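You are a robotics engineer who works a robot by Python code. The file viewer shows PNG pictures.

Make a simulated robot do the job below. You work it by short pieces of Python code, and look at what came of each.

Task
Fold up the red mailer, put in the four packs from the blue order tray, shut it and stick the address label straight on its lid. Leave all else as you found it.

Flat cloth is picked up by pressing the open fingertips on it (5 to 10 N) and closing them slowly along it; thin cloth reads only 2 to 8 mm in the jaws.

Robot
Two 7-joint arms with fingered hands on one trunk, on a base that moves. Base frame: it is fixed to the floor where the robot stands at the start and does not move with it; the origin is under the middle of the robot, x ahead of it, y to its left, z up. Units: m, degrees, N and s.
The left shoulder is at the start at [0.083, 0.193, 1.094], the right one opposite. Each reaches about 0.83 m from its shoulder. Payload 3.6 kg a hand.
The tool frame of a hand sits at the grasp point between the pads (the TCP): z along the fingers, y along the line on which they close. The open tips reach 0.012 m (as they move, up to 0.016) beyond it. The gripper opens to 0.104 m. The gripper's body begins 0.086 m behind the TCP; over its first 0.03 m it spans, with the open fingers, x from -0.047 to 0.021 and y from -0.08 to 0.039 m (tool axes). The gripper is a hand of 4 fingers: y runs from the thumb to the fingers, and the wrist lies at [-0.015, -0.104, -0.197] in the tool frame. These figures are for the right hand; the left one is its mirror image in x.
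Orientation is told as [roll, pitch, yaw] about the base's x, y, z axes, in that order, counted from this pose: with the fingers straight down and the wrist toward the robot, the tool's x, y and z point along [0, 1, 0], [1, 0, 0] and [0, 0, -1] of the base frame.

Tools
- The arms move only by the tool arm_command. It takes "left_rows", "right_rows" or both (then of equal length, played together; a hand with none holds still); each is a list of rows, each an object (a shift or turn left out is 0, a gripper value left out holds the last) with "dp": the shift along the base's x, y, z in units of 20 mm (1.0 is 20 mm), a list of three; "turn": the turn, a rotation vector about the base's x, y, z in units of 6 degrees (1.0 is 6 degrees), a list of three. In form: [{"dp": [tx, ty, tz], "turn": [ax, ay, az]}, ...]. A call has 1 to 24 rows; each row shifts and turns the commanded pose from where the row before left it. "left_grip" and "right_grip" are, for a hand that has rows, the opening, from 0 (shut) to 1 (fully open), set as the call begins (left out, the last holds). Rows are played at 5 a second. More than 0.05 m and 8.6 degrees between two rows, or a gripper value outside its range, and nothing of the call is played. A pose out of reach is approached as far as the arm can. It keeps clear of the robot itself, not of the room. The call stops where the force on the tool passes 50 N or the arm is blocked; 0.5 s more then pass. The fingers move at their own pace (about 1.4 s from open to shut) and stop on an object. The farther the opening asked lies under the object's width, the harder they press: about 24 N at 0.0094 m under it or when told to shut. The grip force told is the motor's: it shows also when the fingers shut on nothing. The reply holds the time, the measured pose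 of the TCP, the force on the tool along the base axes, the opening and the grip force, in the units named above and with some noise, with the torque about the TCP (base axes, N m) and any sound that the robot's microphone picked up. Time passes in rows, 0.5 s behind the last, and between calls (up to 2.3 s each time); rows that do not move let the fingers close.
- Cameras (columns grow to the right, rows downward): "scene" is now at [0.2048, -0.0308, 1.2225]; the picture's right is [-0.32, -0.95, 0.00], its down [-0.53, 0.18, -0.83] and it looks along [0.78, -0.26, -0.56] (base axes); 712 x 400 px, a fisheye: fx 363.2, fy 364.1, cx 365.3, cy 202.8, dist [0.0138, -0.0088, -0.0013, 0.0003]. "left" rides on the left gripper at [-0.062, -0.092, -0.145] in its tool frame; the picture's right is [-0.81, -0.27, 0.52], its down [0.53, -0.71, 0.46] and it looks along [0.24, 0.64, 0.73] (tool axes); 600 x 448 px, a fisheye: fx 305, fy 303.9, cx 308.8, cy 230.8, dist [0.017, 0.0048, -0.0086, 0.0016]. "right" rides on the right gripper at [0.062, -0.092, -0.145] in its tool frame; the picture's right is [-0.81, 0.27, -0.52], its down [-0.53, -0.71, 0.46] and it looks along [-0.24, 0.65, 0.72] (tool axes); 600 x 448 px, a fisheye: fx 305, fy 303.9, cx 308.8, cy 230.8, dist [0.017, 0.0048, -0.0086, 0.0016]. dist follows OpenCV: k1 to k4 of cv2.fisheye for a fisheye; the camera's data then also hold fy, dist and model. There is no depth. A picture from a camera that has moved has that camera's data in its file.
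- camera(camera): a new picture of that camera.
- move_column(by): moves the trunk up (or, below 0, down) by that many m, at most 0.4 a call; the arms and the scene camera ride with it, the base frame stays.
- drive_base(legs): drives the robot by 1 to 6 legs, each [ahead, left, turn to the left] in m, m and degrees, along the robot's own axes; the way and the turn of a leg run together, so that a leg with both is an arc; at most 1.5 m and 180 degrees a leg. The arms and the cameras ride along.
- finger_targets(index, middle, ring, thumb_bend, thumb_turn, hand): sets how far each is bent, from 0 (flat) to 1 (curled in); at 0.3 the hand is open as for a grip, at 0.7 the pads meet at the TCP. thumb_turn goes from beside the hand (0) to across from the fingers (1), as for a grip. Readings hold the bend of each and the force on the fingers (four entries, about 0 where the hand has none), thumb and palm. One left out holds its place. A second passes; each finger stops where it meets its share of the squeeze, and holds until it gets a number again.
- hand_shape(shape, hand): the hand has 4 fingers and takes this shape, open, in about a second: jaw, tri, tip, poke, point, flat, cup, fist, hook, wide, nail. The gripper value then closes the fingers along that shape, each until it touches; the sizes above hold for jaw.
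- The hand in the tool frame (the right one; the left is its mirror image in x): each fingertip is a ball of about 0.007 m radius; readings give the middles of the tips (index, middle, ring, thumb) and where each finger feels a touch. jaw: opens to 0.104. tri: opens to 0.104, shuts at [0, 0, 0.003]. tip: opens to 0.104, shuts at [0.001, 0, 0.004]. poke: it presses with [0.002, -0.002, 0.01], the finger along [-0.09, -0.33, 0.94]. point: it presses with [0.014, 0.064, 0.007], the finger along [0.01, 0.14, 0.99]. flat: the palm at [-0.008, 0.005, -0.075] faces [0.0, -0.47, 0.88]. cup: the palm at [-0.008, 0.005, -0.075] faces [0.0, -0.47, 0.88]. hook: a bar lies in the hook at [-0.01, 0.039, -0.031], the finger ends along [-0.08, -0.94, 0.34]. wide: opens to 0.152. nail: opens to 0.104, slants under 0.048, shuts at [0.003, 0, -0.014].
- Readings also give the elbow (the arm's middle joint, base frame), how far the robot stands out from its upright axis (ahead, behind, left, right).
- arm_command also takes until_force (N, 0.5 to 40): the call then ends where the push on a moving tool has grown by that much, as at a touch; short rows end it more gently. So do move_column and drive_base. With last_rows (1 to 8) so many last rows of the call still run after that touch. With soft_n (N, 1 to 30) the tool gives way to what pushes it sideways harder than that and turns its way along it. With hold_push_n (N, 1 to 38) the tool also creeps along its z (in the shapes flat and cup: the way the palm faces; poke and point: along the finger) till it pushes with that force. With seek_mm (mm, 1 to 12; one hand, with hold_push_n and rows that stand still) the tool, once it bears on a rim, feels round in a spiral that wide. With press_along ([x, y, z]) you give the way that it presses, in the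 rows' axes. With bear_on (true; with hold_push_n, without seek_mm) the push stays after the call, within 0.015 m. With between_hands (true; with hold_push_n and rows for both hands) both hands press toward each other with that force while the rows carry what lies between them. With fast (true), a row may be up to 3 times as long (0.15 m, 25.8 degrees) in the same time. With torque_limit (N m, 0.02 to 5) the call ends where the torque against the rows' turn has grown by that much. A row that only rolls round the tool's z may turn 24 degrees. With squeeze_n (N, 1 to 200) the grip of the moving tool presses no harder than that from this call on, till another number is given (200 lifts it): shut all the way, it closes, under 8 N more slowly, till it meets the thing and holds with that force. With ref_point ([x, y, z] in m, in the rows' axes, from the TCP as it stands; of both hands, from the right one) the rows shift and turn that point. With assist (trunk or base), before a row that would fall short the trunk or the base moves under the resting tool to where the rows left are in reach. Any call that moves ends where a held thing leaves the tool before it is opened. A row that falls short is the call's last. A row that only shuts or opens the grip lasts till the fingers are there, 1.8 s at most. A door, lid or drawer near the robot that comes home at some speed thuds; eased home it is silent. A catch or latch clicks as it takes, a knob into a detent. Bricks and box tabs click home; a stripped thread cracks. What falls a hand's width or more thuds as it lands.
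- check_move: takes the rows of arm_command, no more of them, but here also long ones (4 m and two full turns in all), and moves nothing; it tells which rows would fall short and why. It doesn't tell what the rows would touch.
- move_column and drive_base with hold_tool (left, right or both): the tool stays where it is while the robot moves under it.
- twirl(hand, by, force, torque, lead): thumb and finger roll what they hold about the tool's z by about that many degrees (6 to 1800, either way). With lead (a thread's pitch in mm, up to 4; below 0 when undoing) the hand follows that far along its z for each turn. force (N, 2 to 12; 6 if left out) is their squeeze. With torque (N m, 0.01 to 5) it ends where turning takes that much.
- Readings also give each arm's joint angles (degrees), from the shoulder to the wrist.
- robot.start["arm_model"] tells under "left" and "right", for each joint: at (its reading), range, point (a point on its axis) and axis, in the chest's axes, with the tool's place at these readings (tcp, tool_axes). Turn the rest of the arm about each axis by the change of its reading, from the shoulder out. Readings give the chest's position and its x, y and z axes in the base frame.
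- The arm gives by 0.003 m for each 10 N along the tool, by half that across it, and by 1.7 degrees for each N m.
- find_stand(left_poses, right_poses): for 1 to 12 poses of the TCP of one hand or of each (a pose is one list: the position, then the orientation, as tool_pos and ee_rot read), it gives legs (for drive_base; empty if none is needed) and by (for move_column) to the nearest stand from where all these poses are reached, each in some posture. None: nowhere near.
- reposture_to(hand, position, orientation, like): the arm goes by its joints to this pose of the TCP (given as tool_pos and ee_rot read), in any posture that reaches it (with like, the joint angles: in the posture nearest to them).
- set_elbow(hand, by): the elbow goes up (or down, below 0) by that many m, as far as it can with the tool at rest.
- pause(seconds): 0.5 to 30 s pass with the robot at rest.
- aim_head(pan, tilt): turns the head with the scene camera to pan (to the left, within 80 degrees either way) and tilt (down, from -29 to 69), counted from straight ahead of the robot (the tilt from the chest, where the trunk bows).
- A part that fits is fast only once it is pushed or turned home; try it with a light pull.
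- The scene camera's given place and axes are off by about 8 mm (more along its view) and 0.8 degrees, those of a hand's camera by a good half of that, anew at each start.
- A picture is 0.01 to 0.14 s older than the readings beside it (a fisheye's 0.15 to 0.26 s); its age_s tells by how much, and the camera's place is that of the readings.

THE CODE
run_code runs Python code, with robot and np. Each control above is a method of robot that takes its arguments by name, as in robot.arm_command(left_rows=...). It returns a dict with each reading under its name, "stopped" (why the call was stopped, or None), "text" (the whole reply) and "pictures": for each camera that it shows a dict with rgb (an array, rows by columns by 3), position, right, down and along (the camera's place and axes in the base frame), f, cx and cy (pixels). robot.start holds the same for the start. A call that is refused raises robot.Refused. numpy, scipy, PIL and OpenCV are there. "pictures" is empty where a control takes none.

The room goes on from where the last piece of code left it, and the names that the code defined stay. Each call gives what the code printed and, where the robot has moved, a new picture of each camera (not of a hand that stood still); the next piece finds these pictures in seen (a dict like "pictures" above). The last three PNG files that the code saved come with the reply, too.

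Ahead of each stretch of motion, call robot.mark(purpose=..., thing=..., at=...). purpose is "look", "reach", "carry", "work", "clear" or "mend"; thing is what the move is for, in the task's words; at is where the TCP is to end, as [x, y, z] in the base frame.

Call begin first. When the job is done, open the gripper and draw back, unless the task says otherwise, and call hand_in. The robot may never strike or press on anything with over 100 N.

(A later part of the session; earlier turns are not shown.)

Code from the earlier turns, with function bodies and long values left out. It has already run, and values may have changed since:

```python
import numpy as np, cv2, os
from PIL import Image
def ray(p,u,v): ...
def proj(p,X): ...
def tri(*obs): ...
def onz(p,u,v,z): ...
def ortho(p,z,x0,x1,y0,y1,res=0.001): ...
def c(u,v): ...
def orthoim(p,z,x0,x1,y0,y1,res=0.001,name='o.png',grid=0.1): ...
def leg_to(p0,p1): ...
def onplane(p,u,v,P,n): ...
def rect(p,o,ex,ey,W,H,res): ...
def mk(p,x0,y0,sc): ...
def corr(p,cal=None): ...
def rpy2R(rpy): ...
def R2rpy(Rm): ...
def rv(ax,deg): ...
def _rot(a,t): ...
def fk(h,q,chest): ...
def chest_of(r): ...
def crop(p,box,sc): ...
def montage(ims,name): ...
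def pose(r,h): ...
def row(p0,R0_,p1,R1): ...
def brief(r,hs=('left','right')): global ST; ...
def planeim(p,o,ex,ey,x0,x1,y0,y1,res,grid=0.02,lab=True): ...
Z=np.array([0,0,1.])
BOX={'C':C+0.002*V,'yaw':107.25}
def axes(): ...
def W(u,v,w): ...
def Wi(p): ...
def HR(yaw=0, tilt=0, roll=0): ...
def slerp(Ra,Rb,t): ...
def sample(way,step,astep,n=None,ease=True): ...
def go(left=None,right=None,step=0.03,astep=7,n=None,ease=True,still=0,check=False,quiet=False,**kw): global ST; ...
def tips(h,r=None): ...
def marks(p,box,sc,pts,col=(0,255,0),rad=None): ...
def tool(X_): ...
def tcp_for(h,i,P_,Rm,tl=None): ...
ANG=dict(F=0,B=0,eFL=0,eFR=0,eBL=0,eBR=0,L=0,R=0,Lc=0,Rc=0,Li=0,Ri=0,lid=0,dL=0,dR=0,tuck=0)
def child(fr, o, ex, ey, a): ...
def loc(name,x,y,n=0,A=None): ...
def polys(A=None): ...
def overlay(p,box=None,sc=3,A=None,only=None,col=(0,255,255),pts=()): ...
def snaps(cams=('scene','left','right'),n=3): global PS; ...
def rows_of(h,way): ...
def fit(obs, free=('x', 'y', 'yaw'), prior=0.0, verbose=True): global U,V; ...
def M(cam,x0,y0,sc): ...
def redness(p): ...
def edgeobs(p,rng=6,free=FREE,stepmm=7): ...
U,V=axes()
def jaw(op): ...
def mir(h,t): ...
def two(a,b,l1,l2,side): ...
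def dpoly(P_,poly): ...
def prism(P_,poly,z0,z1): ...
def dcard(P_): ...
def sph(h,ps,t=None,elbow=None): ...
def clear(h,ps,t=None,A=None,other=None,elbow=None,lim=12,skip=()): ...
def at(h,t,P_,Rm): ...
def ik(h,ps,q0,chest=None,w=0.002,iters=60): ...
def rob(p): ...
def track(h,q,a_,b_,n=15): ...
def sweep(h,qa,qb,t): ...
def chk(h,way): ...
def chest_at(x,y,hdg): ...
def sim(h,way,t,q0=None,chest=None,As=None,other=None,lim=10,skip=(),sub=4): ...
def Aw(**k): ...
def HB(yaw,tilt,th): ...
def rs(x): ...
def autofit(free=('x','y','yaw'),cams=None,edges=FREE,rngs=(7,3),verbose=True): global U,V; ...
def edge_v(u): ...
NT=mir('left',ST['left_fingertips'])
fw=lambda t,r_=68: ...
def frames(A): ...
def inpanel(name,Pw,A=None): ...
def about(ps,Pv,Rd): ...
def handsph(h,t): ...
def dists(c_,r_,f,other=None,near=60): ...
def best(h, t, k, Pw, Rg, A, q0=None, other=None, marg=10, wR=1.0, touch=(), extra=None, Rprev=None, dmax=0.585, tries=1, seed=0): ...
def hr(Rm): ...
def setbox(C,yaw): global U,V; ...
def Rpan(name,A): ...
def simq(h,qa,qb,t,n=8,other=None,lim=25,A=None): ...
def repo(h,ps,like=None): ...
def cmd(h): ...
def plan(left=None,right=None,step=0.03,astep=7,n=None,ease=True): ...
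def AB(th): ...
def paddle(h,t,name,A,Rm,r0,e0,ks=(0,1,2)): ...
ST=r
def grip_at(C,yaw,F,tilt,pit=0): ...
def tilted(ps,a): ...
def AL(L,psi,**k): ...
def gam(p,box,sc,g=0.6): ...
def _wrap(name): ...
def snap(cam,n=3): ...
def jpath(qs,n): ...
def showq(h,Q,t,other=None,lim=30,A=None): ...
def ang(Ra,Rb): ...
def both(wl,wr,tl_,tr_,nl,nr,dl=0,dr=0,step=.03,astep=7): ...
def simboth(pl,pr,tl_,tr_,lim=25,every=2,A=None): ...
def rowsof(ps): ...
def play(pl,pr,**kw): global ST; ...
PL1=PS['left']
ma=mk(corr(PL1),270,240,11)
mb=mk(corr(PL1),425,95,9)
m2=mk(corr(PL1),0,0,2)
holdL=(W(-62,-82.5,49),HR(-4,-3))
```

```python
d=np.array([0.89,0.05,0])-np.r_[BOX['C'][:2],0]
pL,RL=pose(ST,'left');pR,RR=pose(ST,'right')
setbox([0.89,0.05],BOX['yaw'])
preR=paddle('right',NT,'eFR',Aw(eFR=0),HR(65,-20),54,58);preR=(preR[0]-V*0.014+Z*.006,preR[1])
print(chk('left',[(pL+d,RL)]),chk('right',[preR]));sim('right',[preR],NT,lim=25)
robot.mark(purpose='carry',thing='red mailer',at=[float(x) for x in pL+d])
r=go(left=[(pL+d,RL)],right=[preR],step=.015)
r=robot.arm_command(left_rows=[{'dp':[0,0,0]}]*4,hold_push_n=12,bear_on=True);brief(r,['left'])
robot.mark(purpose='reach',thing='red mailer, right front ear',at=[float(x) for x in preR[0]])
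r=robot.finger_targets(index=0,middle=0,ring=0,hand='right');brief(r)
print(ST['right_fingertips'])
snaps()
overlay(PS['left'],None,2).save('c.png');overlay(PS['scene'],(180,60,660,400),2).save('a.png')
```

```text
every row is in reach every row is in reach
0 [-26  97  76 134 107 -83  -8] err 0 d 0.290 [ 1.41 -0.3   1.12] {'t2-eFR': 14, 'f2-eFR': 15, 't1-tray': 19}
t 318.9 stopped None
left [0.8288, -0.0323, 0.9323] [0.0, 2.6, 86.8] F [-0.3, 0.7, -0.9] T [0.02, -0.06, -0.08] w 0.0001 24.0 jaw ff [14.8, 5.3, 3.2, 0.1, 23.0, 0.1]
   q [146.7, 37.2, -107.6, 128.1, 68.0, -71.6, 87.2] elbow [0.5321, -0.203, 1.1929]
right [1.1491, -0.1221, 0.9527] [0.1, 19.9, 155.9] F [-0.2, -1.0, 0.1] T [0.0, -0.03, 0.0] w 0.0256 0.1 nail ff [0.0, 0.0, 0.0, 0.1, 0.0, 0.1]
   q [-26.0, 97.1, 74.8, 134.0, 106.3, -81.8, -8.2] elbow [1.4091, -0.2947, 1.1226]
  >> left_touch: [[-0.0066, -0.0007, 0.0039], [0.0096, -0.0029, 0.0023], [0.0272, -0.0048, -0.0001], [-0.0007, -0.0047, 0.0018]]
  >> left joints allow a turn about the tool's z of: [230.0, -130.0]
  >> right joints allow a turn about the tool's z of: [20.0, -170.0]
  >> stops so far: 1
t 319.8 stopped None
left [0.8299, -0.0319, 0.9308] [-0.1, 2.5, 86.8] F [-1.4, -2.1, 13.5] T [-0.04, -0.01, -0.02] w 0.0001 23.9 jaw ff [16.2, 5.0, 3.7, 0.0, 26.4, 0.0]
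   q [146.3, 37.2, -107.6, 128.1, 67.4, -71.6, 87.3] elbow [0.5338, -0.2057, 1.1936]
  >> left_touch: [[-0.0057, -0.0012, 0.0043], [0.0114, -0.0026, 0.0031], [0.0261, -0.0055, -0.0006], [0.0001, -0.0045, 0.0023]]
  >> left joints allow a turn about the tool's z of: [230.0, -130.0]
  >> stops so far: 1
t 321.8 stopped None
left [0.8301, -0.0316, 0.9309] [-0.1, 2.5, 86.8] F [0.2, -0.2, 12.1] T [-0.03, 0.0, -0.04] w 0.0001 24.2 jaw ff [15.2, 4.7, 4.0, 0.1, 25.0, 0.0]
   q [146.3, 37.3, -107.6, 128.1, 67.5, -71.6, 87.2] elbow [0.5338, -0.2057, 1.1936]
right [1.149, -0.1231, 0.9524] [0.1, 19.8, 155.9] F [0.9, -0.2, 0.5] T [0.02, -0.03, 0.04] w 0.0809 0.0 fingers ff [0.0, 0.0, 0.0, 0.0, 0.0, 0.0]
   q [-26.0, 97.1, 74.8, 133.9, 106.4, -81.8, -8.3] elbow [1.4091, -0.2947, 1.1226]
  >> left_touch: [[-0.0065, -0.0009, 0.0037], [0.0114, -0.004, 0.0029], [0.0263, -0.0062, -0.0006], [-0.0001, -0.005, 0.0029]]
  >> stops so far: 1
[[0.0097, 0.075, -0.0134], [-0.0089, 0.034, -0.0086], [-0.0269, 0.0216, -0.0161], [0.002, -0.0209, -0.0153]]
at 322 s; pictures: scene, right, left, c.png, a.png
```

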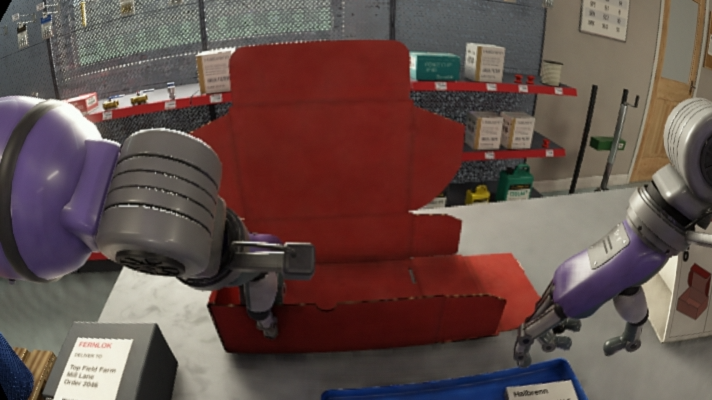

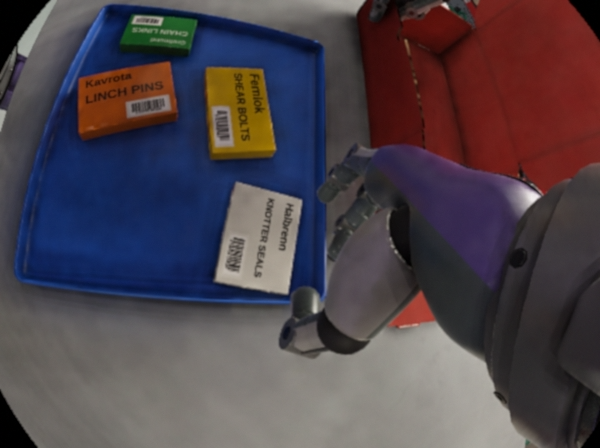

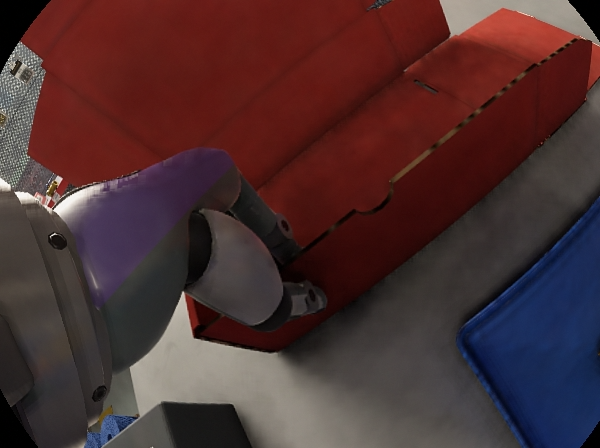

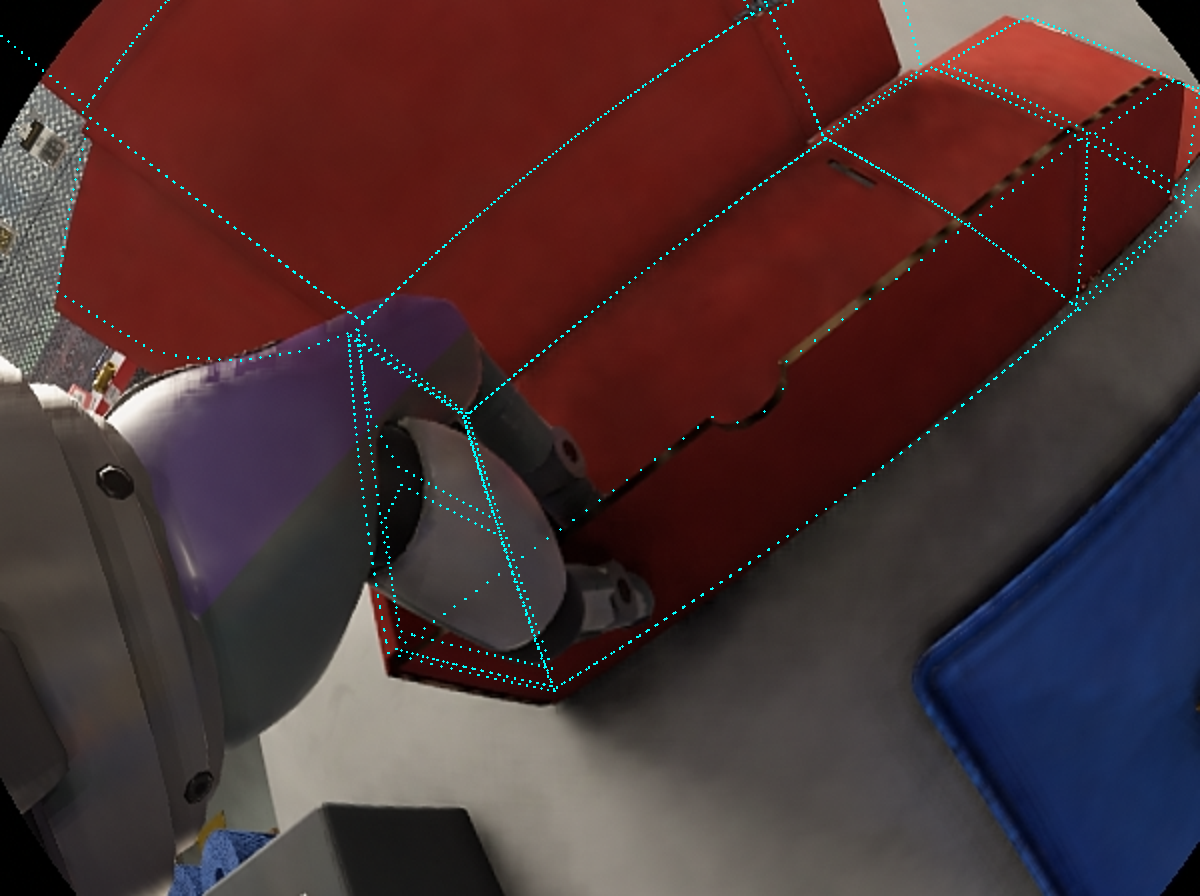

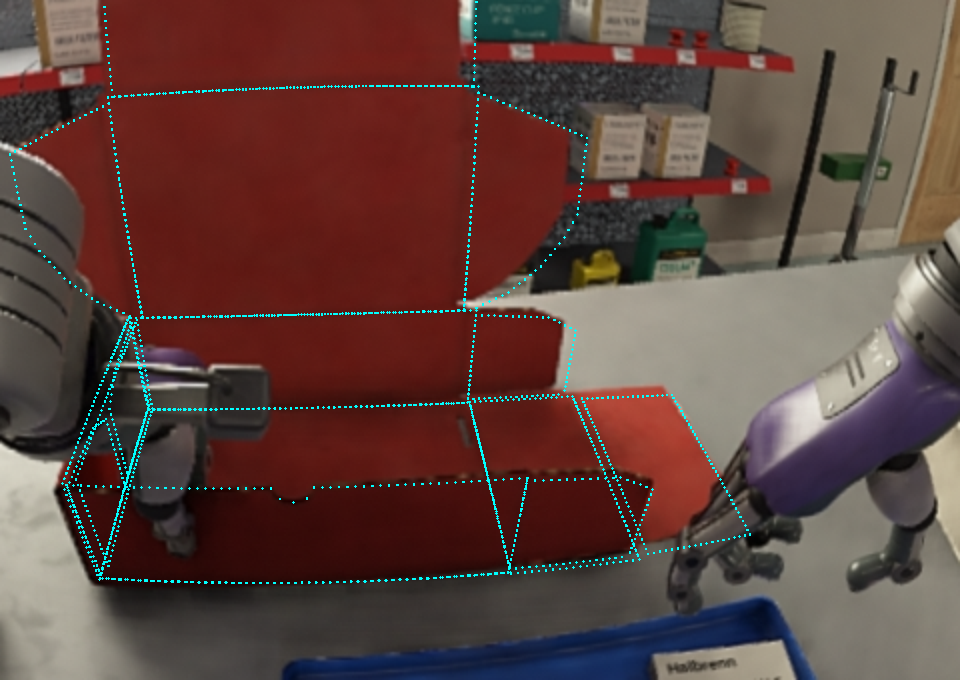

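```python
m2=M('left',0,0,2)
fit([(m2(713,420),'F',-11,81),(m2(783,363),'F',11,81),(m2(398,672),'F',-122,81),(m2(1158,78),'eFR',75,54),(m2(1006,16),'Ri',76,77.5),(m2(901,68),'eBR',7,76.5),(m2(855,172),'base',118,43)],free=('x','y','yaw'))
rr=robot.camera(camera='right')
oH=sph('left',pose(ST,'left'),elbow=ST['left_elbow'])
seq=((0,65,-20,52),(25,68,-20,50),(55,72,-20,46),(90,80,-20,44),(115,88,-20,44),(135,95,-20,44))
AsF=[Aw(eFR=a_) for a_,_,_,_ in seq]
wF=[paddle('right',NT,'eFR',A,HR(h_,t_),r_,58) for A,(a_,h_,t_,r_) in zip(AsF,seq)]
q=sim('right',wF,NT,As=AsF,other=oH,lim=30,sub=8,skip=('base','table','R','Rc','Ri'))
for w_ in wF:print(Wi(w_[0]+NT[:3]@w_[1].T).round().tolist())
print(Wi(pose(ST,'right')[0]+NT[:3]@pose(ST,'right')[1].T).round().tolist())
print(chk('right',wF))
Image.fromarray(rr['pictures']['right']['rgb']).save('b.png')
```

```text
{'C': array([0.886 , 0.0486, 0.8822]), 'yaw': np.float64(93.35805006624267)} {} res [-0.1  1.5  1.3  1.   0.1 -2.  -0.9 -1.7  0.4 -0.2  0.9 -1.1 -1.5  1.1]
0 [-28 100  74 129 106 -80 -14] err 0 d 0.312 [ 1.4  -0.28  1.13] {'t2-eFR': 0, 'f1-eFR': 19, 'f2-eFR': 1, 't1-eFR': 17, 'f1-tray': 29, 'f0-tray': 28, 't1-tray': 26, 't0-tray': 18}
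1 [-30 104  73 122 106 -79 -20] err 0 d 0.341 [ 1.39 -0.26  1.14] {'t2-eFR': 0, 'f1-eFR': 14, 'f2-eFR': 2, 't1-eFR': 10}
2 [-32 112  73 110 109 -78 -29] err 0 d 0.392 [ 1.37 -0.23  1.15] {'t2-eFR': 2, 'f1-eFR': 6, 'f2-eFR': 4, 'f0-eFR': 17, 't1-eFR': 0, 't0-eFR': 15}
3 [-35 120  74 103 112 -77 -37] err 0 d 0.419 [ 1.35 -0.2   1.16] {'t0-F': 30, 't2-eFR': 11, 'f1-eFR': 6, 'f2-eFR': 13, 'f0-eFR': 7, 't1-eFR': 0, 't0-eFR': 4}
4 [-38 129  75  94 114 -77 -46] err 0 d 0.454 [ 1.31 -0.16  1.16] {'t2-eFR': 27, 'f1-eFR': 9, 'f2-eFR': 27, 'f0-eFR': 2, 't1-eFR': 4, 't0-eFR': 0}
5 [-39 132  76  92 115 -78 -51] err 0 d 0.459 [ 1.3  -0.15  1.16] {'f1-eFR': 13, 'f0-eFR': 2, 't1-eFR': 9, 't0-eFR': 0}
[[162.0, -132.0, 53.0], [164.0, -107.0, 44.0], [180.0, -91.0, 52.0]]
[[163.0, -107.0, 51.0], [164.0, -83.0, 42.0], [178.0, -65.0, 50.0]]
[[164.0, -63.0, 54.0], [163.0, -39.0, 46.0], [176.0, -21.0, 54.0]]
[[136.0, -47.0, 52.0], [131.0, -24.0, 44.0], [142.0, -3.0, 52.0]]
[[106.0, -25.0, 44.0], [98.0, -2.0, 36.0], [106.0, 19.0, 43.0]]
[[87.0, -34.0, 44.0], [77.0, -12.0, 36.0], [82.0, 10.0, 43.0]]
[[160.0, -152.0, 60.0], [163.0, -128.0, 52.0], [180.0, -112.0, 60.0]]
every row is in reach
at 322 s; pictures: scene, b.png
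```

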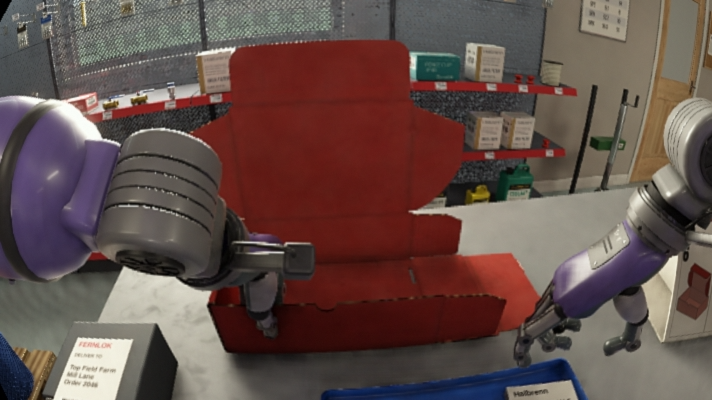

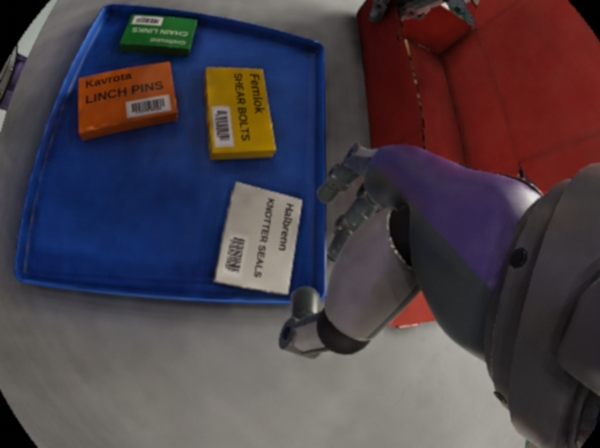

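```python
st0=(wF[0][0]-V*.006+Z*.003,wF[0][1])
r=go(right=[st0],n=5);print(ST['right_fingertips'],Wi(tips('right')).round())
ok=np.abs(np.array(ST['right_fingertips'])-NT).max()<.012
print(ok)
```

```text
t 323.3 stopped None
right [1.1507, -0.101, 0.9465] [-0.1, 20.2, 158.1] F [0.0, 0.7, -0.4] T [0.0, 0.0, 0.02] w 0.1022 0.0 fingers ff [0.0, 0.0, 0.0, 0.0, 0.0, 0.0]
   q [-27.1, 99.7, 73.4, 129.7, 105.8, -80.4, -12.8] elbow [1.4064, -0.2844, 1.1258]
  >> left_touch: [[-0.0061, -0.0024, 0.0042], [0.011, -0.0036, 0.0025], [0.0266, -0.0055, 0.0], [-0.0008, -0.005, 0.0022]]
  >> right joints allow a turn about the tool's z of: [40.0, -160.0]
  >> stops so far: 1
[[0.0116, 0.0965, -0.0232], [-0.0095, 0.0756, -0.0066], [-0.0295, 0.0662, -0.0125], [0.002, -0.0209, -0.0153]] [[ 161. -133.   53.]
 [ 193. -125.   44.]
 [ 208. -110.   53.]
 [ 268. -173.   86.]]
False
at 323 s; pictures: scene, right
```

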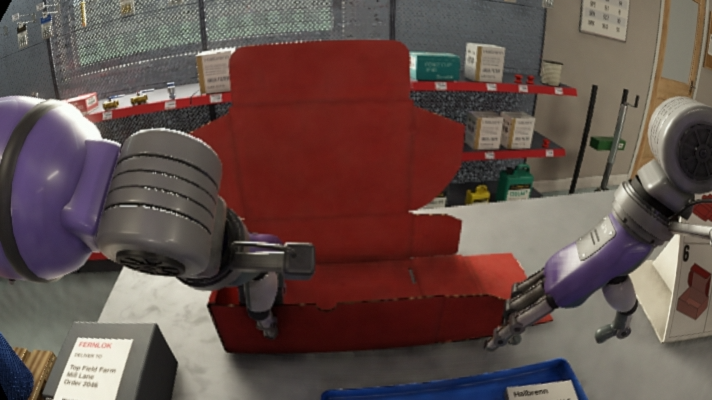

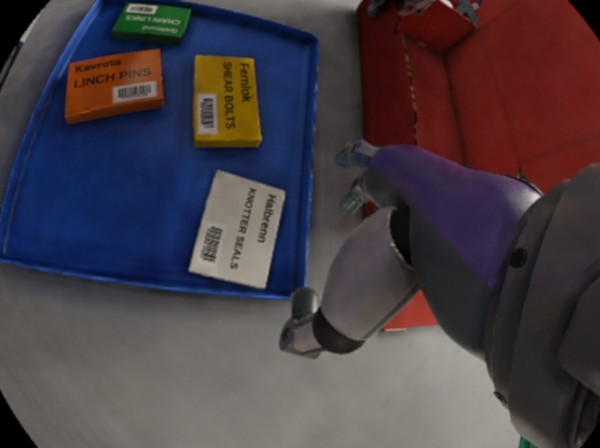

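```python
r=robot.pause(seconds=0.6);brief(r,[]);print(ST['right_fingertips'])
if np.abs(np.array(ST['right_fingertips'])-NT).max()<.012:
    robot.mark(purpose='work',thing='red mailer, right front ear',at=[float(x) for x in wF[-1][0]])
    r=go(right=wF,step=.014,astep=5,until_force=9)
    print(Wi(tips('right')).round(),ST['left_force'],ST['left_torque'])
    ANG['eFR']=133
    snaps(n=2)
    overlay(PS['left'],None,2,only=['F','eFR','eBR','R','Ri','base']).save('c.png');overlay(PS['scene'],(180,130,560,400),3,only=['F','eFR','eBR','R','Ri','base']).save('a.png')
```

```text
t 323.9 stopped None
  >> left_touch: [[-0.0052, -0.0022, 0.0041], [0.0102, -0.0039, 0.0035], [0.0282, -0.0056, 0.0], [0.0002, -0.0055, 0.0027]]
  >> stops so far: 1
[[0.0116, 0.0965, -0.0232], [-0.0107, 0.0845, -0.0083], [-0.031, 0.0748, -0.0113], [0.002, -0.0209, -0.0153]]
at 324 s; pictures: scene
```

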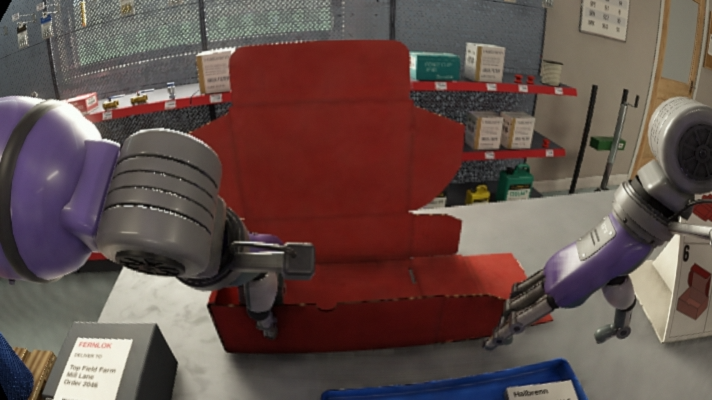

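```python
r=robot.pause(seconds=1.2);brief(r,[]);print(ST['right_fingertips'])
if np.abs(np.array(ST['right_fingertips'])-NT).max()<.012:
    robot.mark(purpose='work',thing='red mailer, right front ear',at=[float(x) for x in wF[-1][0]])
    r=go(right=wF,step=.014,astep=5,until_force=9)
    print(Wi(tips('right')).round(),ST['left_force'],ST['left_torque'],ST['right_fingertips'])
    ANG['eFR']=133
    snaps(n=2)
    overlay(PS['left'],None,2,only=['F','eFR','eBR','R','Ri','base']).save('c.png');overlay(PS['scene'],(180,130,560,400),3,only=['F','eFR','eBR','R','Ri','base']).save('a.png')
```

```text
t 325.1 stopped None
  >> left_touch: [[-0.0061, -0.0019, 0.004], [0.0102, -0.0031, 0.0027], [0.0277, -0.0055, -0.0001], [-0.0009, -0.0044, 0.0018]]
  >> stops so far: 1
[[0.0116, 0.0965, -0.0232], [-0.0101, 0.1013, -0.015], [-0.0322, 0.0929, -0.0199], [0.002, -0.0209, -0.0153]]
t 333.2 stopped None
right [1.0718, 0.0452, 0.9391] [-0.1, 20.1, -171.6] F [2.1, 3.1, 0.2] T [0.03, -0.05, -0.1] w 0.1053 1.8 fingers ff [3.7, 0.1, 0.1, 0.0, 0.1, 0.0]
   q [-38.7, 132.5, 74.7, 92.0, 115.4, -77.4, -51.5] elbow [1.2963, -0.1474, 1.1632]
  >> left_touch: [[-0.0066, -0.0005, 0.0044], [0.0106, -0.0038, 0.0032], [0.0268, -0.0057, -0.0007], [-0.0002, -0.0052, 0.0023]]
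  >> right_touch: [[0.0171, 0.1059, -0.0269], -, -, -]
  >> right joints allow a turn about the tool's z of: [130.0, -40.0]
  >> stops so far: 1
[[ 86. -37.  48.]
 [ 79. -14.  39.]
 [ 82.  10.  45.]
 [200. -15.  78.]] [-0.8, -0.3, 11.1] [-0.03, -0.04, -0.02] [[0.0139, 0.0977, -0.0268], [-0.01, 0.1056, -0.0197], [-0.0329, 0.0985, -0.0236], [0.002, -0.0209, -0.0153]]
at 333 s; pictures: scene, right, c.png, a.png
```

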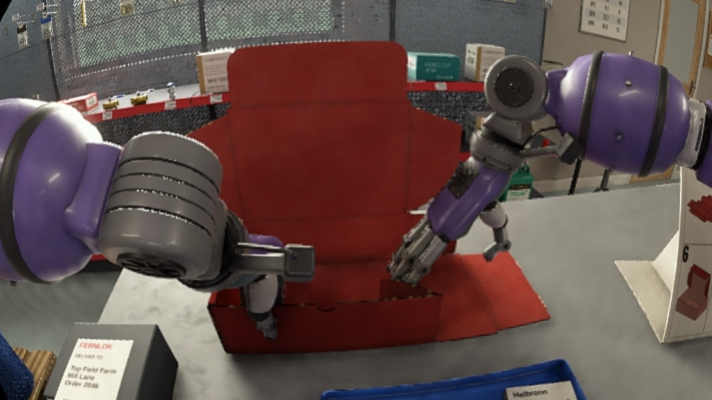

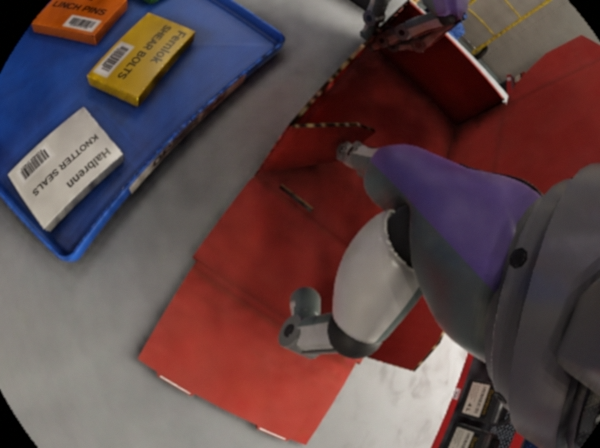

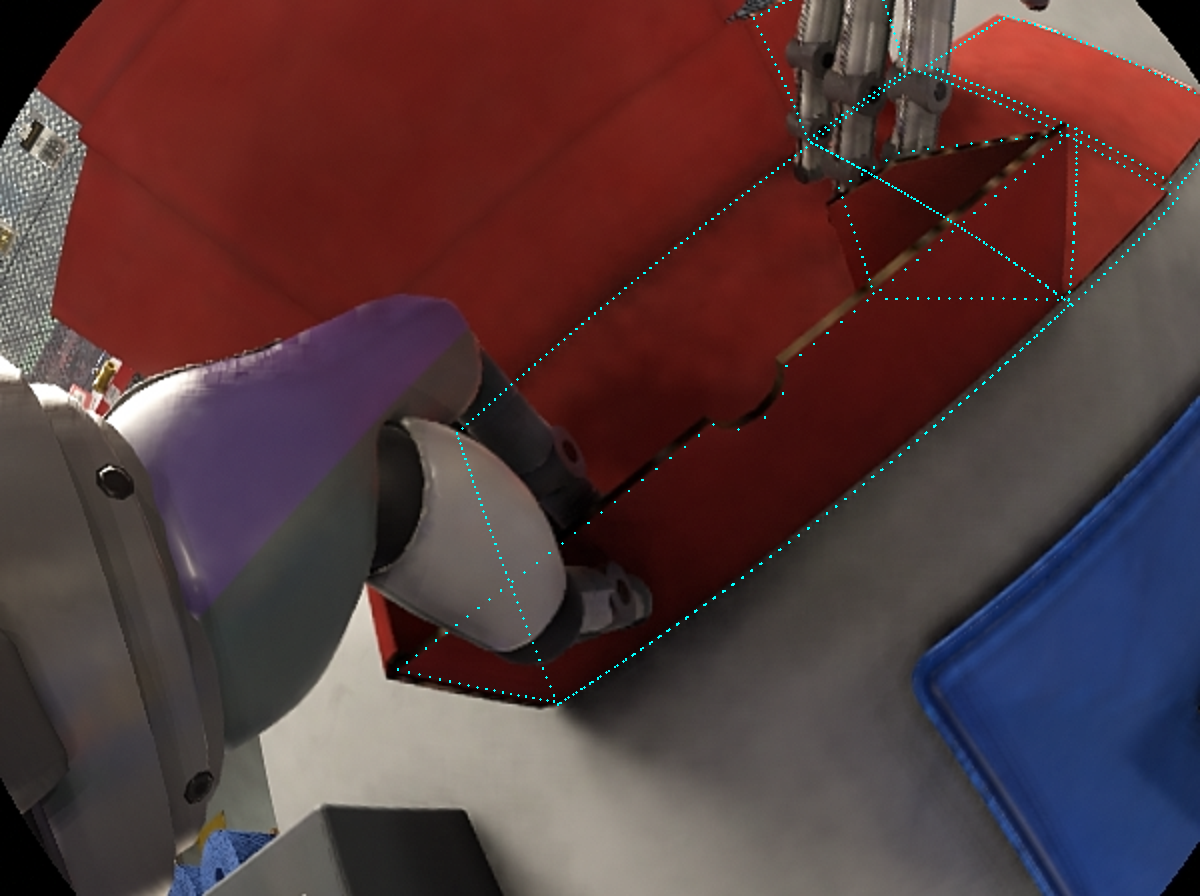

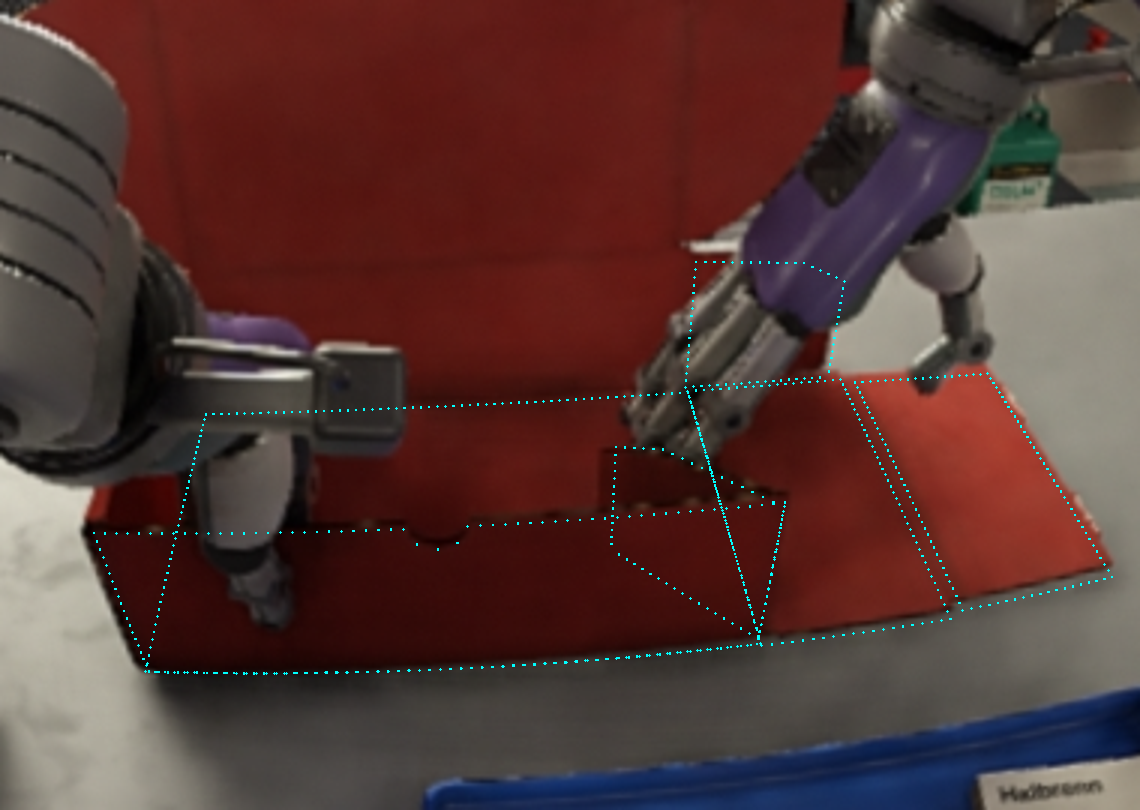

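```python
A0=Aw(eFR=88)
def tipat(k,u,v,w,h_,t_):return at('right',NT[k],W(u,v,w),HR(h_,t_))
seq=((0,66,-22,38),(25,68,-22,38),(55,70,-20,38),(90,68,-18,38),(115,64,-15,38),(134,60,-12,38))
AsB=[Aw(eBR=a_,eFR=88) for a_,_,_,_ in seq]
wB=[paddle('right',NT,'eBR',A,HR(h_,t_),r_,58) for A,(a_,h_,t_,r_) in zip(AsB,seq)]
for w_ in wB:print(Wi(w_[0]+NT[:3]@w_[1].T).round().tolist())
wa=[tipat(0,118,-28,50,92,-20),tipat(0,155,-15,58,84,-20),tipat(0,192,15,84,72,-22),tipat(0,198,60,92,66,-22),tipat(0,196,101,88,64,-22),tipat(0,186,103,55,65,-22)]
q=sim('right',wa,NT,As=[Aw(eFR=105)]+[A0]*5,other=oH,lim=30,sub=8,skip=('base','table','R','Rc','Ri'))
q=sim('right',wB,NT,q0=q,As=AsB,other=oH,lim=25,sub=8,skip=('base','table','R','Rc','Ri'))
print(chk('right',wa+wB))
```

```text
[[180.0, 94.0, 38.0], [182.0, 118.0, 30.0], [197.0, 135.0, 37.0]]
[[178.0, 65.0, 38.0], [179.0, 89.0, 30.0], [194.0, 107.0, 37.0]]
[[163.0, 39.0, 38.0], [163.0, 63.0, 30.0], [177.0, 81.0, 37.0]]
[[131.0, 23.0, 38.0], [132.0, 48.0, 30.0], [147.0, 65.0, 37.0]]
[[104.0, 1.0, 45.0], [106.0, 25.0, 38.0], [122.0, 41.0, 45.0]]
[[85.0, 9.0, 45.0], [88.0, 33.0, 38.0], [106.0, 48.0, 45.0]]
0 [-38 129  74  91 115 -79 -52] err 0 d 0.461 [ 1.31 -0.16  1.16] {'t2-eFR': 19, 'f1-eFR': 4, 'f2-eFR': 20, 'f0-eFR': 3, 't1-eFR': -2, 't0-eFR': 1}
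1 [-36 124  74  91 114 -80 -49] err 0 d 0.463 [ 1.33 -0.18  1.16] {'f1-eFR': 24, 'f0-eFR': 24, 't1-eFR': 19, 't0-eFR': 21}
2 [-32 124  73  86 113 -84 -42] err 0 d 0.480 [ 1.34 -0.18  1.17] {'t2-eBR': 24}
3 [-34 129  73  74 114 -84 -41] err 0 d 0.513 [ 1.31 -0.16  1.18] {'t2-eBR': 30, 'f1-eBR': 22, 't1-eBR': 12, 't0-eBR': 26, 'f0-dR': 28}
4 [-37 137  73  61 115 -84 -45] err 0 d 0.547 [ 1.28 -0.14  1.17] {'f0-eBR': 28, 't0-eBR': 20, 'f0-dR': 23}
5 [-40 137  73  63 114 -80 -45] err 0 d 0.543 [ 1.28 -0.13  1.16] {'f1-eBR': 29, 'f0-eBR': 11, 't0-eBR': 12}
0 [-41 135  72  67 113 -78 -44] err 0 d 0.533 [ 1.28 -0.14  1.16] {'f1-eBR': 16, 'f0-eBR': 0, 't0-eBR': 3}
1 [-39 131  72  76 112 -77 -42] err 0 d 0.509 [ 1.31 -0.15  1.16] {'f1-eBR': 22, 'f0-eBR': 0, 't1-eBR': 22, 't0-eBR': 0}
2 [-39 127  72  85 112 -75 -39] err 0 d 0.483 [ 1.32 -0.17  1.16] {'f1-eBR': 17, 'f0-eBR': 2, 't1-eBR': 14, 't0-eBR': 0}
3 [-38 126  72  93 111 -71 -31] err 0 d 0.456 [ 1.33 -0.17  1.16] {'t2-B': 22, 'f0-eFR': 21, 't0-eFR': 22, 't2-eBR': 15, 'f1-eBR': 7, 'f2-eBR': 18, 'f0-eBR': 3, 't1-eBR': 0, 't0-eBR': 0}
4 [-36 122  71 104 108 -66 -19] err 0 d 0.416 [ 1.34 -0.18  1.16] {'f1-eFR': 11, 'f0-eFR': 7, 't0-eFR': 14, 't2-eBR': 8, 'f1-eBR': 7, 'f2-eBR': 12, 'f0-eBR': 12, 't1-eBR': 0, 't0-eBR': 9}
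5 [-37 123  71 106 105 -61 -12] err 0 d 0.407 [ 1.34 -0.18  1.16] {'f1-eFR': 16, 'f0-eFR': 18, 't2-eBR': 3, 'f1-eBR': 7, 'f2-eBR': 7, 'f0-eBR': 18, 't1-eBR': 0, 't0-eBR': 15}
every row is in reach
at 333 s; pictures: scene
```

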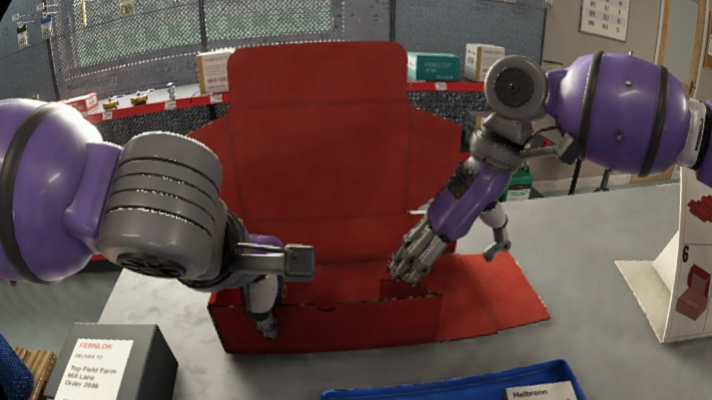

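```python
wa=[tipat(0,118,-28,50,92,-20),tipat(0,155,-15,58,84,-20),tipat(0,192,15,88,72,-22),tipat(0,199,60,97,66,-22),tipat(0,197,101,90,64,-22),tipat(0,186,103,52,65,-22)]
robot.mark(purpose='reach',thing='red mailer, right back ear',at=[float(x) for x in wa[-1][0]])
r=go(right=wa,step=.022,astep=6)
print(Wi(tips('right')).round(),ST['left_force'],ST['left_torque'])
ANG['eFR']=90
snaps(n=2)
on2=['F','B','eFR','eBR','R','Ri','base']
montage([overlay(PS['left'],None,1,only=on2),overlay(PS['right'],None,1,only=on2)],'c.png');overlay(PS['scene'],(180,130,560,400),3,only=on2).save('a.png')
```

```text
t 336.1 stopped None
right [1.1588, 0.1366, 0.9466] [0.1, 21.9, 158.6] F [-0.1, -1.2, 1.2] T [-0.04, -0.01, -0.02] w 0.1024 0.1 fingers ff [0.1, 0.1, 0.0, 0.0, 0.1, 0.0]
   q [-40.1, 136.7, 71.7, 63.4, 114.7, -79.3, -45.5] elbow [1.2773, -0.1322, 1.1661]
  >> left_touch: [[-0.0061, -0.0001, 0.0046], [0.0102, -0.0024, 0.0029], [0.0256, -0.0062, -0.0018], [0.0008, -0.0056, 0.0016]]
  >> right joints allow a turn about the tool's z of: [120.0, -20.0]
  >> stops so far: 1
[[183. 102.  51.]
 [186. 125.  43.]
 [200. 144.  50.]
 [289.  64.  86.]] [1.2, -0.2, 11.0] [-0.04, -0.02, 0.0]
at 336 s; pictures: scene, right, c.png, a.png
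```

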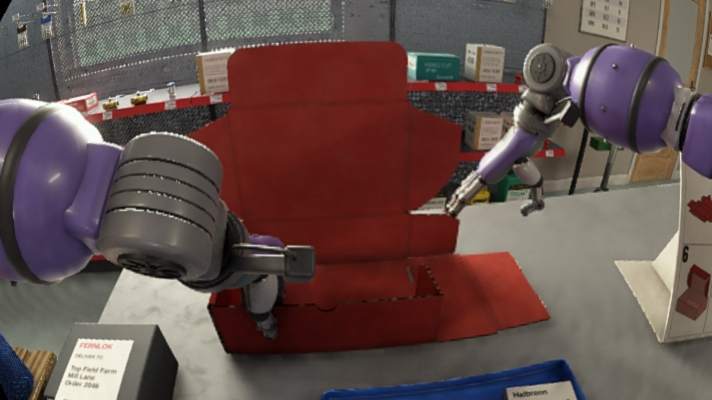

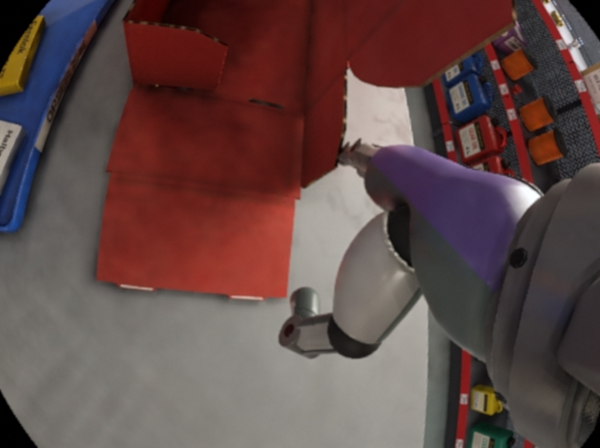

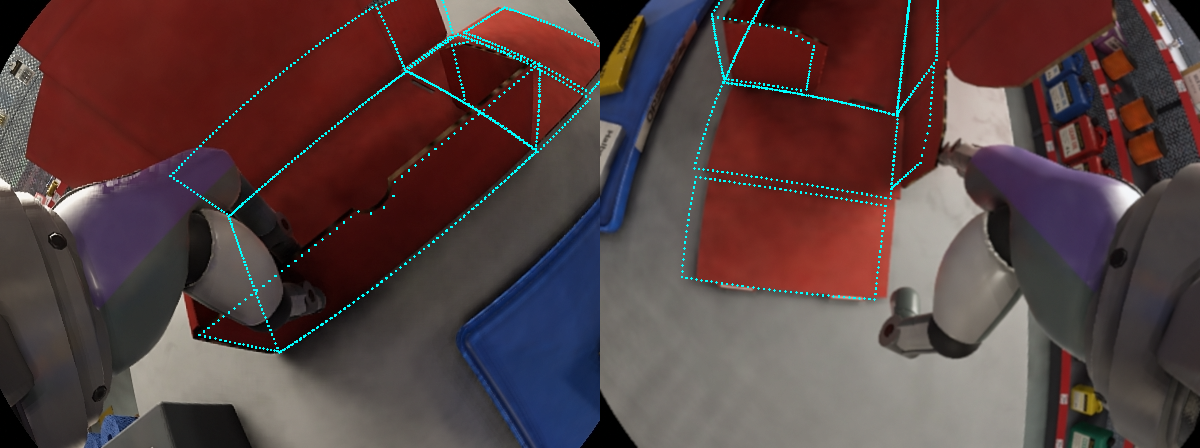

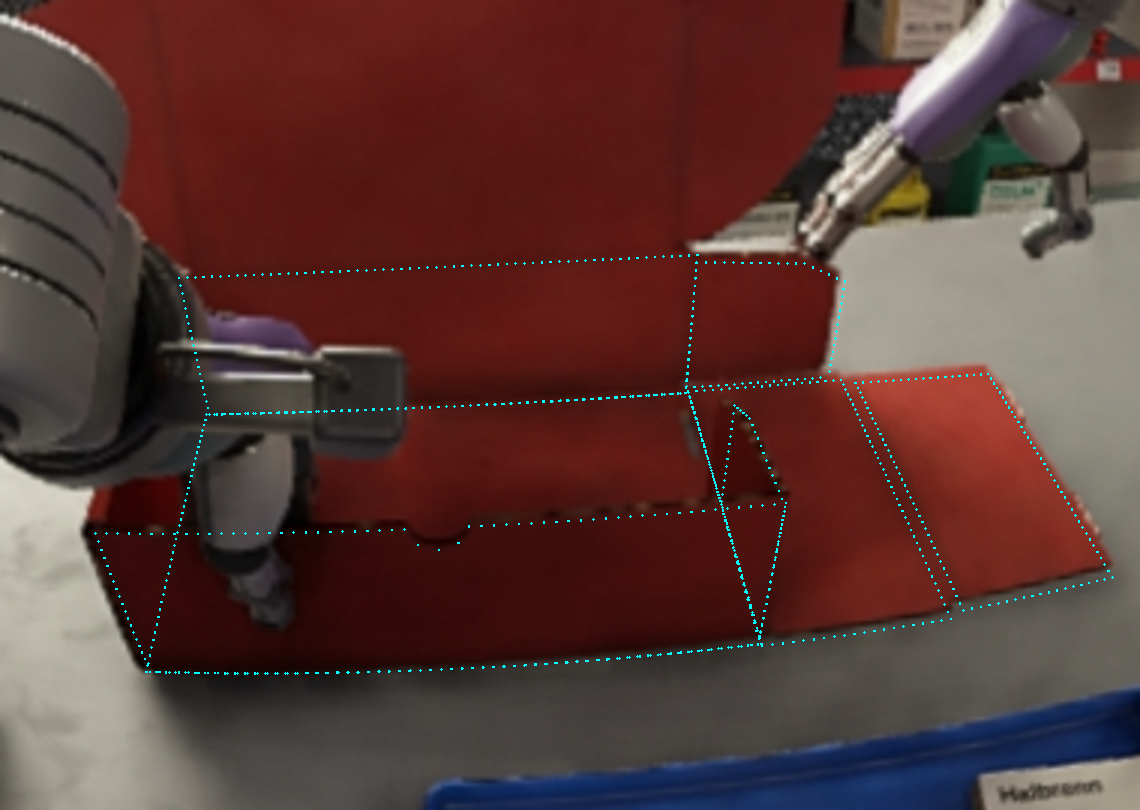

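```python
gam(PS['right'],(80,0,380,320),3,.6).save('b.png')
m1=M('right',0,0,1)
BOXL=(BOX['C'].copy(),BOX['yaw'])
fit([(m1(97,278),'Ri',-76,77.5),(m1(287,298),'Ri',76,77.5),(m1(108,171),'R',-82.5,83),(m1(300,199),'R',82.5,83),(m1(264,103),'base',118,42),(m1(124,20),'F',122,81),(m1(304,188),'eBR',5,74),(m1(348,63),'B',113,83)],free=('x','y','yaw'))
print(Wi(tips('right')).round(),Wi(tips('left')).round())
overlay(PS['right'],(80,0,380,320),3,only=on2).save('c.png')
```

```text
{'C': array([0.886 , 0.0578, 0.8822]), 'yaw': np.float64(93.82233079558404)} {} res [-2.2  2.3  1.   1.7 -2.4 -0.2  1.9  1.1  3.  -0.2 -0.1 -3.7 -0.4 -1.3  0.4 -7.5]
[[183.  91.  51.]
 [186. 114.  43.]
 [201. 133.  50.]
 [289.  53.  86.]] [[-57. -84.  45.]
 [-73. -83.  46.]
 [-90. -84.  50.]
 [-64. -96.  46.]]
at 336 s; pictures: b.png, c.png
```

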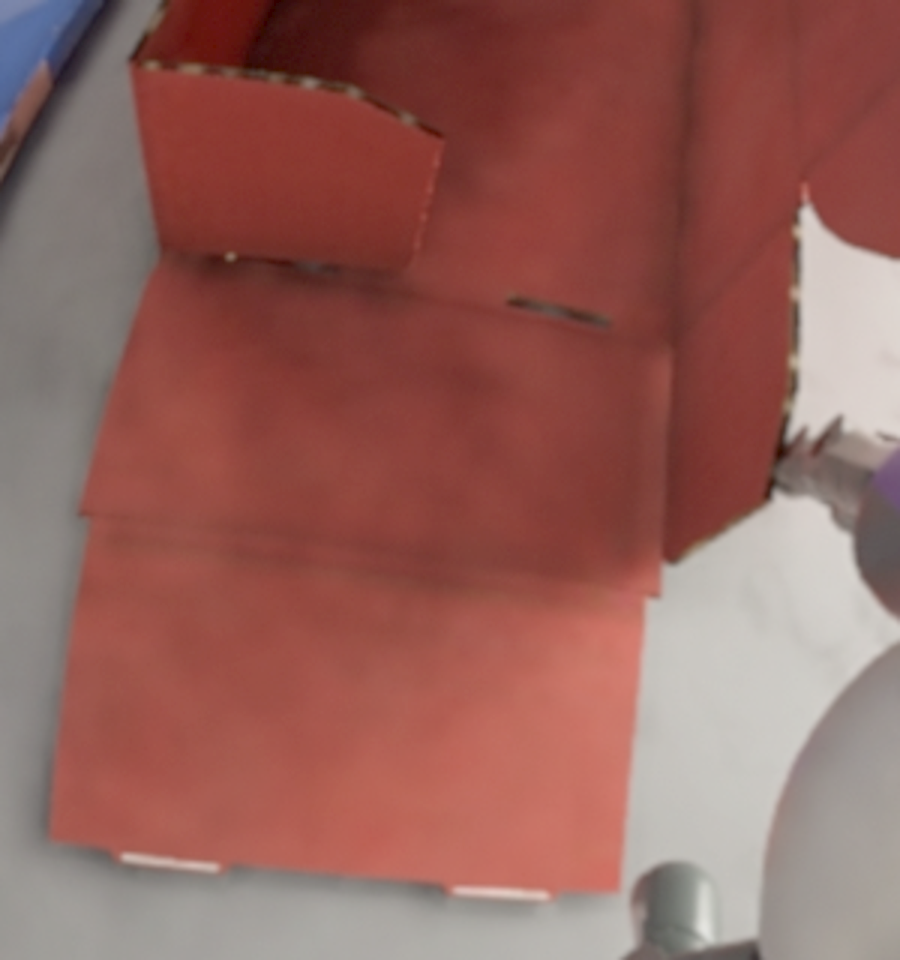

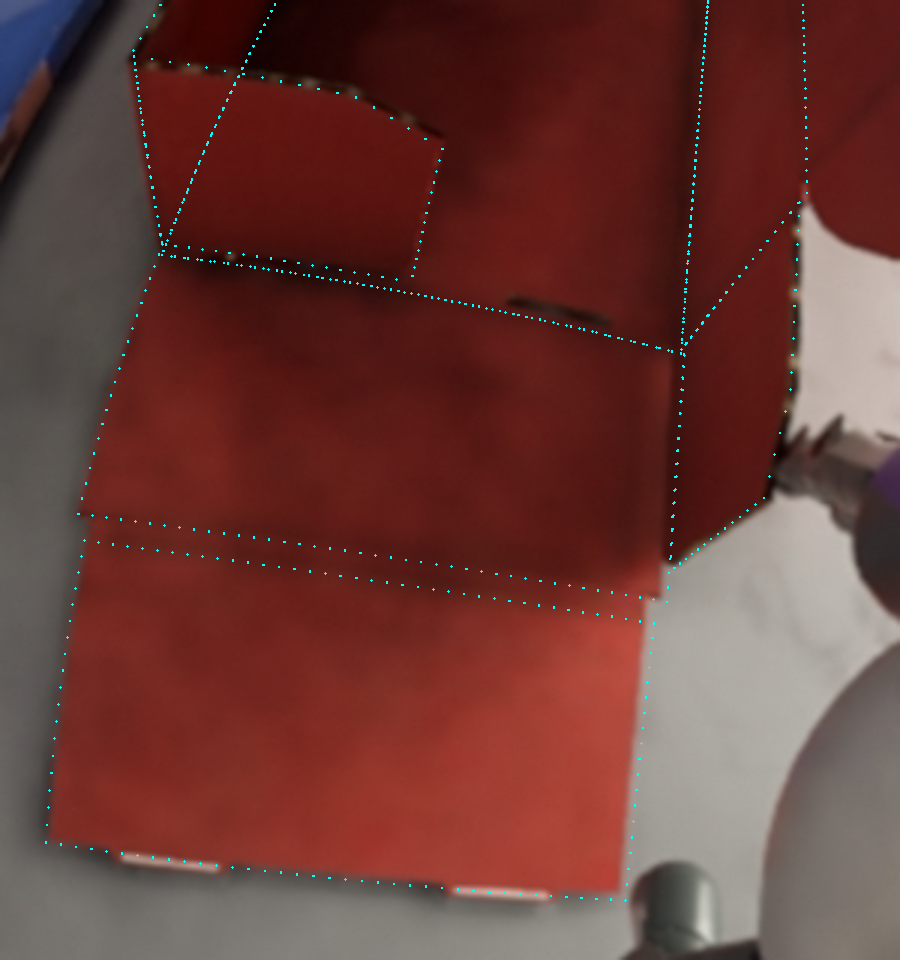

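```python
setbox([0.886,0.053],94.5);ANG['eFR']=93
seq=((0,65,-22,38,58),(25,67,-22,38,58),(55,69,-20,38,58),(90,68,-18,38,55),(115,64,-15,38,52),(134,60,-12,38,52))
AsB=[Aw(eBR=s_[0]) for s_ in seq]
wB=[paddle('right',NT,'eBR',A,HR(h_,t_),r_,e_) for A,(a_,h_,t_,r_,e_) in zip(AsB,seq)]
print(Wi(tips('right')).round().tolist(),Wi(wB[0][0]+NT[:3]@wB[0][1].T).round().tolist())
q=sim('right',wB,NT,As=AsB,other=oH,lim=20,sub=8,skip=('base','table','R','Rc','Ri','eBR'))
print(chk('right',wB))
robot.mark(purpose='work',thing='red mailer, right back ear',at=[float(x) for x in wB[-1][0]])
r=go(right=wB,step=.014,astep=5,until_force=7)
print(Wi(tips('right')).round(),ST['left_force'],ST['left_torque'])
ANG['eBR']=133
snaps(n=2)
montage([overlay(PS['left'],None,1,only=on2),overlay(PS['right'],None,1,only=on2)],'c.png');overlay(PS['scene'],(180,130,560,400),3,only=on2).save('a.png')
```

```text
[[185.0, 94.0, 51.0], [188.0, 117.0, 43.0], [203.0, 135.0, 50.0], [290.0, 54.0, 86.0]] [[180.0, 94.0, 38.0], [182.0, 118.0, 30.0], [198.0, 135.0, 37.0]]
0 [-41 137  72  64 114 -78 -46] err 0 d 0.541 [ 1.28 -0.13  1.16] {}
1 [-40 132  71  73 113 -77 -44] err 0 d 0.517 [ 1.3  -0.15  1.16] {}
2 [-39 128  71  82 113 -75 -41] err 0 d 0.491 [ 1.31 -0.16  1.16] {}
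3 [-38 128  71  89 112 -71 -34] err 0 d 0.468 [ 1.32 -0.16  1.16] {}
4 [-36 124  71 100 109 -66 -23] err 0 d 0.432 [ 1.33 -0.18  1.16] {'f1-eFR': 18, 'f0-eFR': 2, 't0-eFR': 9}
5 [-37 124  71 103 107 -61 -16] err 0 d 0.421 [ 1.33 -0.18  1.16] {'f1-eFR': 19, 'f0-eFR': 16}
every row is in reach
t 342.8 stopped None
right [1.0685, 0.0403, 0.9228] [0.2, 12.2, 154.7] F [0.7, -0.3, 0.3] T [-0.02, 0.0, -0.03] w 0.1023 0.8 fingers ff [0.0, 1.5, 0.0, 0.0, 0.0, 0.0]
   q [-34.6, 124.0, 69.4, 102.8, 108.6, -61.7, -16.5] elbow [1.332, -0.1761, 1.1564]
  >> left_touch: [[-0.0062, -0.0015, 0.0042], [0.01, -0.0031, 0.0027], [0.0269, -0.0044, -0.0011], [0.0019, -0.0046, 0.0017]]
  >> right_touch: [-, [-0.0142, 0.1179, -0.0227], -, -]
  >> right joints allow a turn about the tool's z of: [110.0, -70.0]
  >> stops so far: 1
[[ 89.  12.  44.]
 [ 89.  37.  40.]
 [109.  52.  43.]
 [195. -37.  60.]] [-0.4, 1.3, 9.6] [0.01, -0.02, 0.01]
at 344 s; pictures: scene, right, c.png, a.png
```

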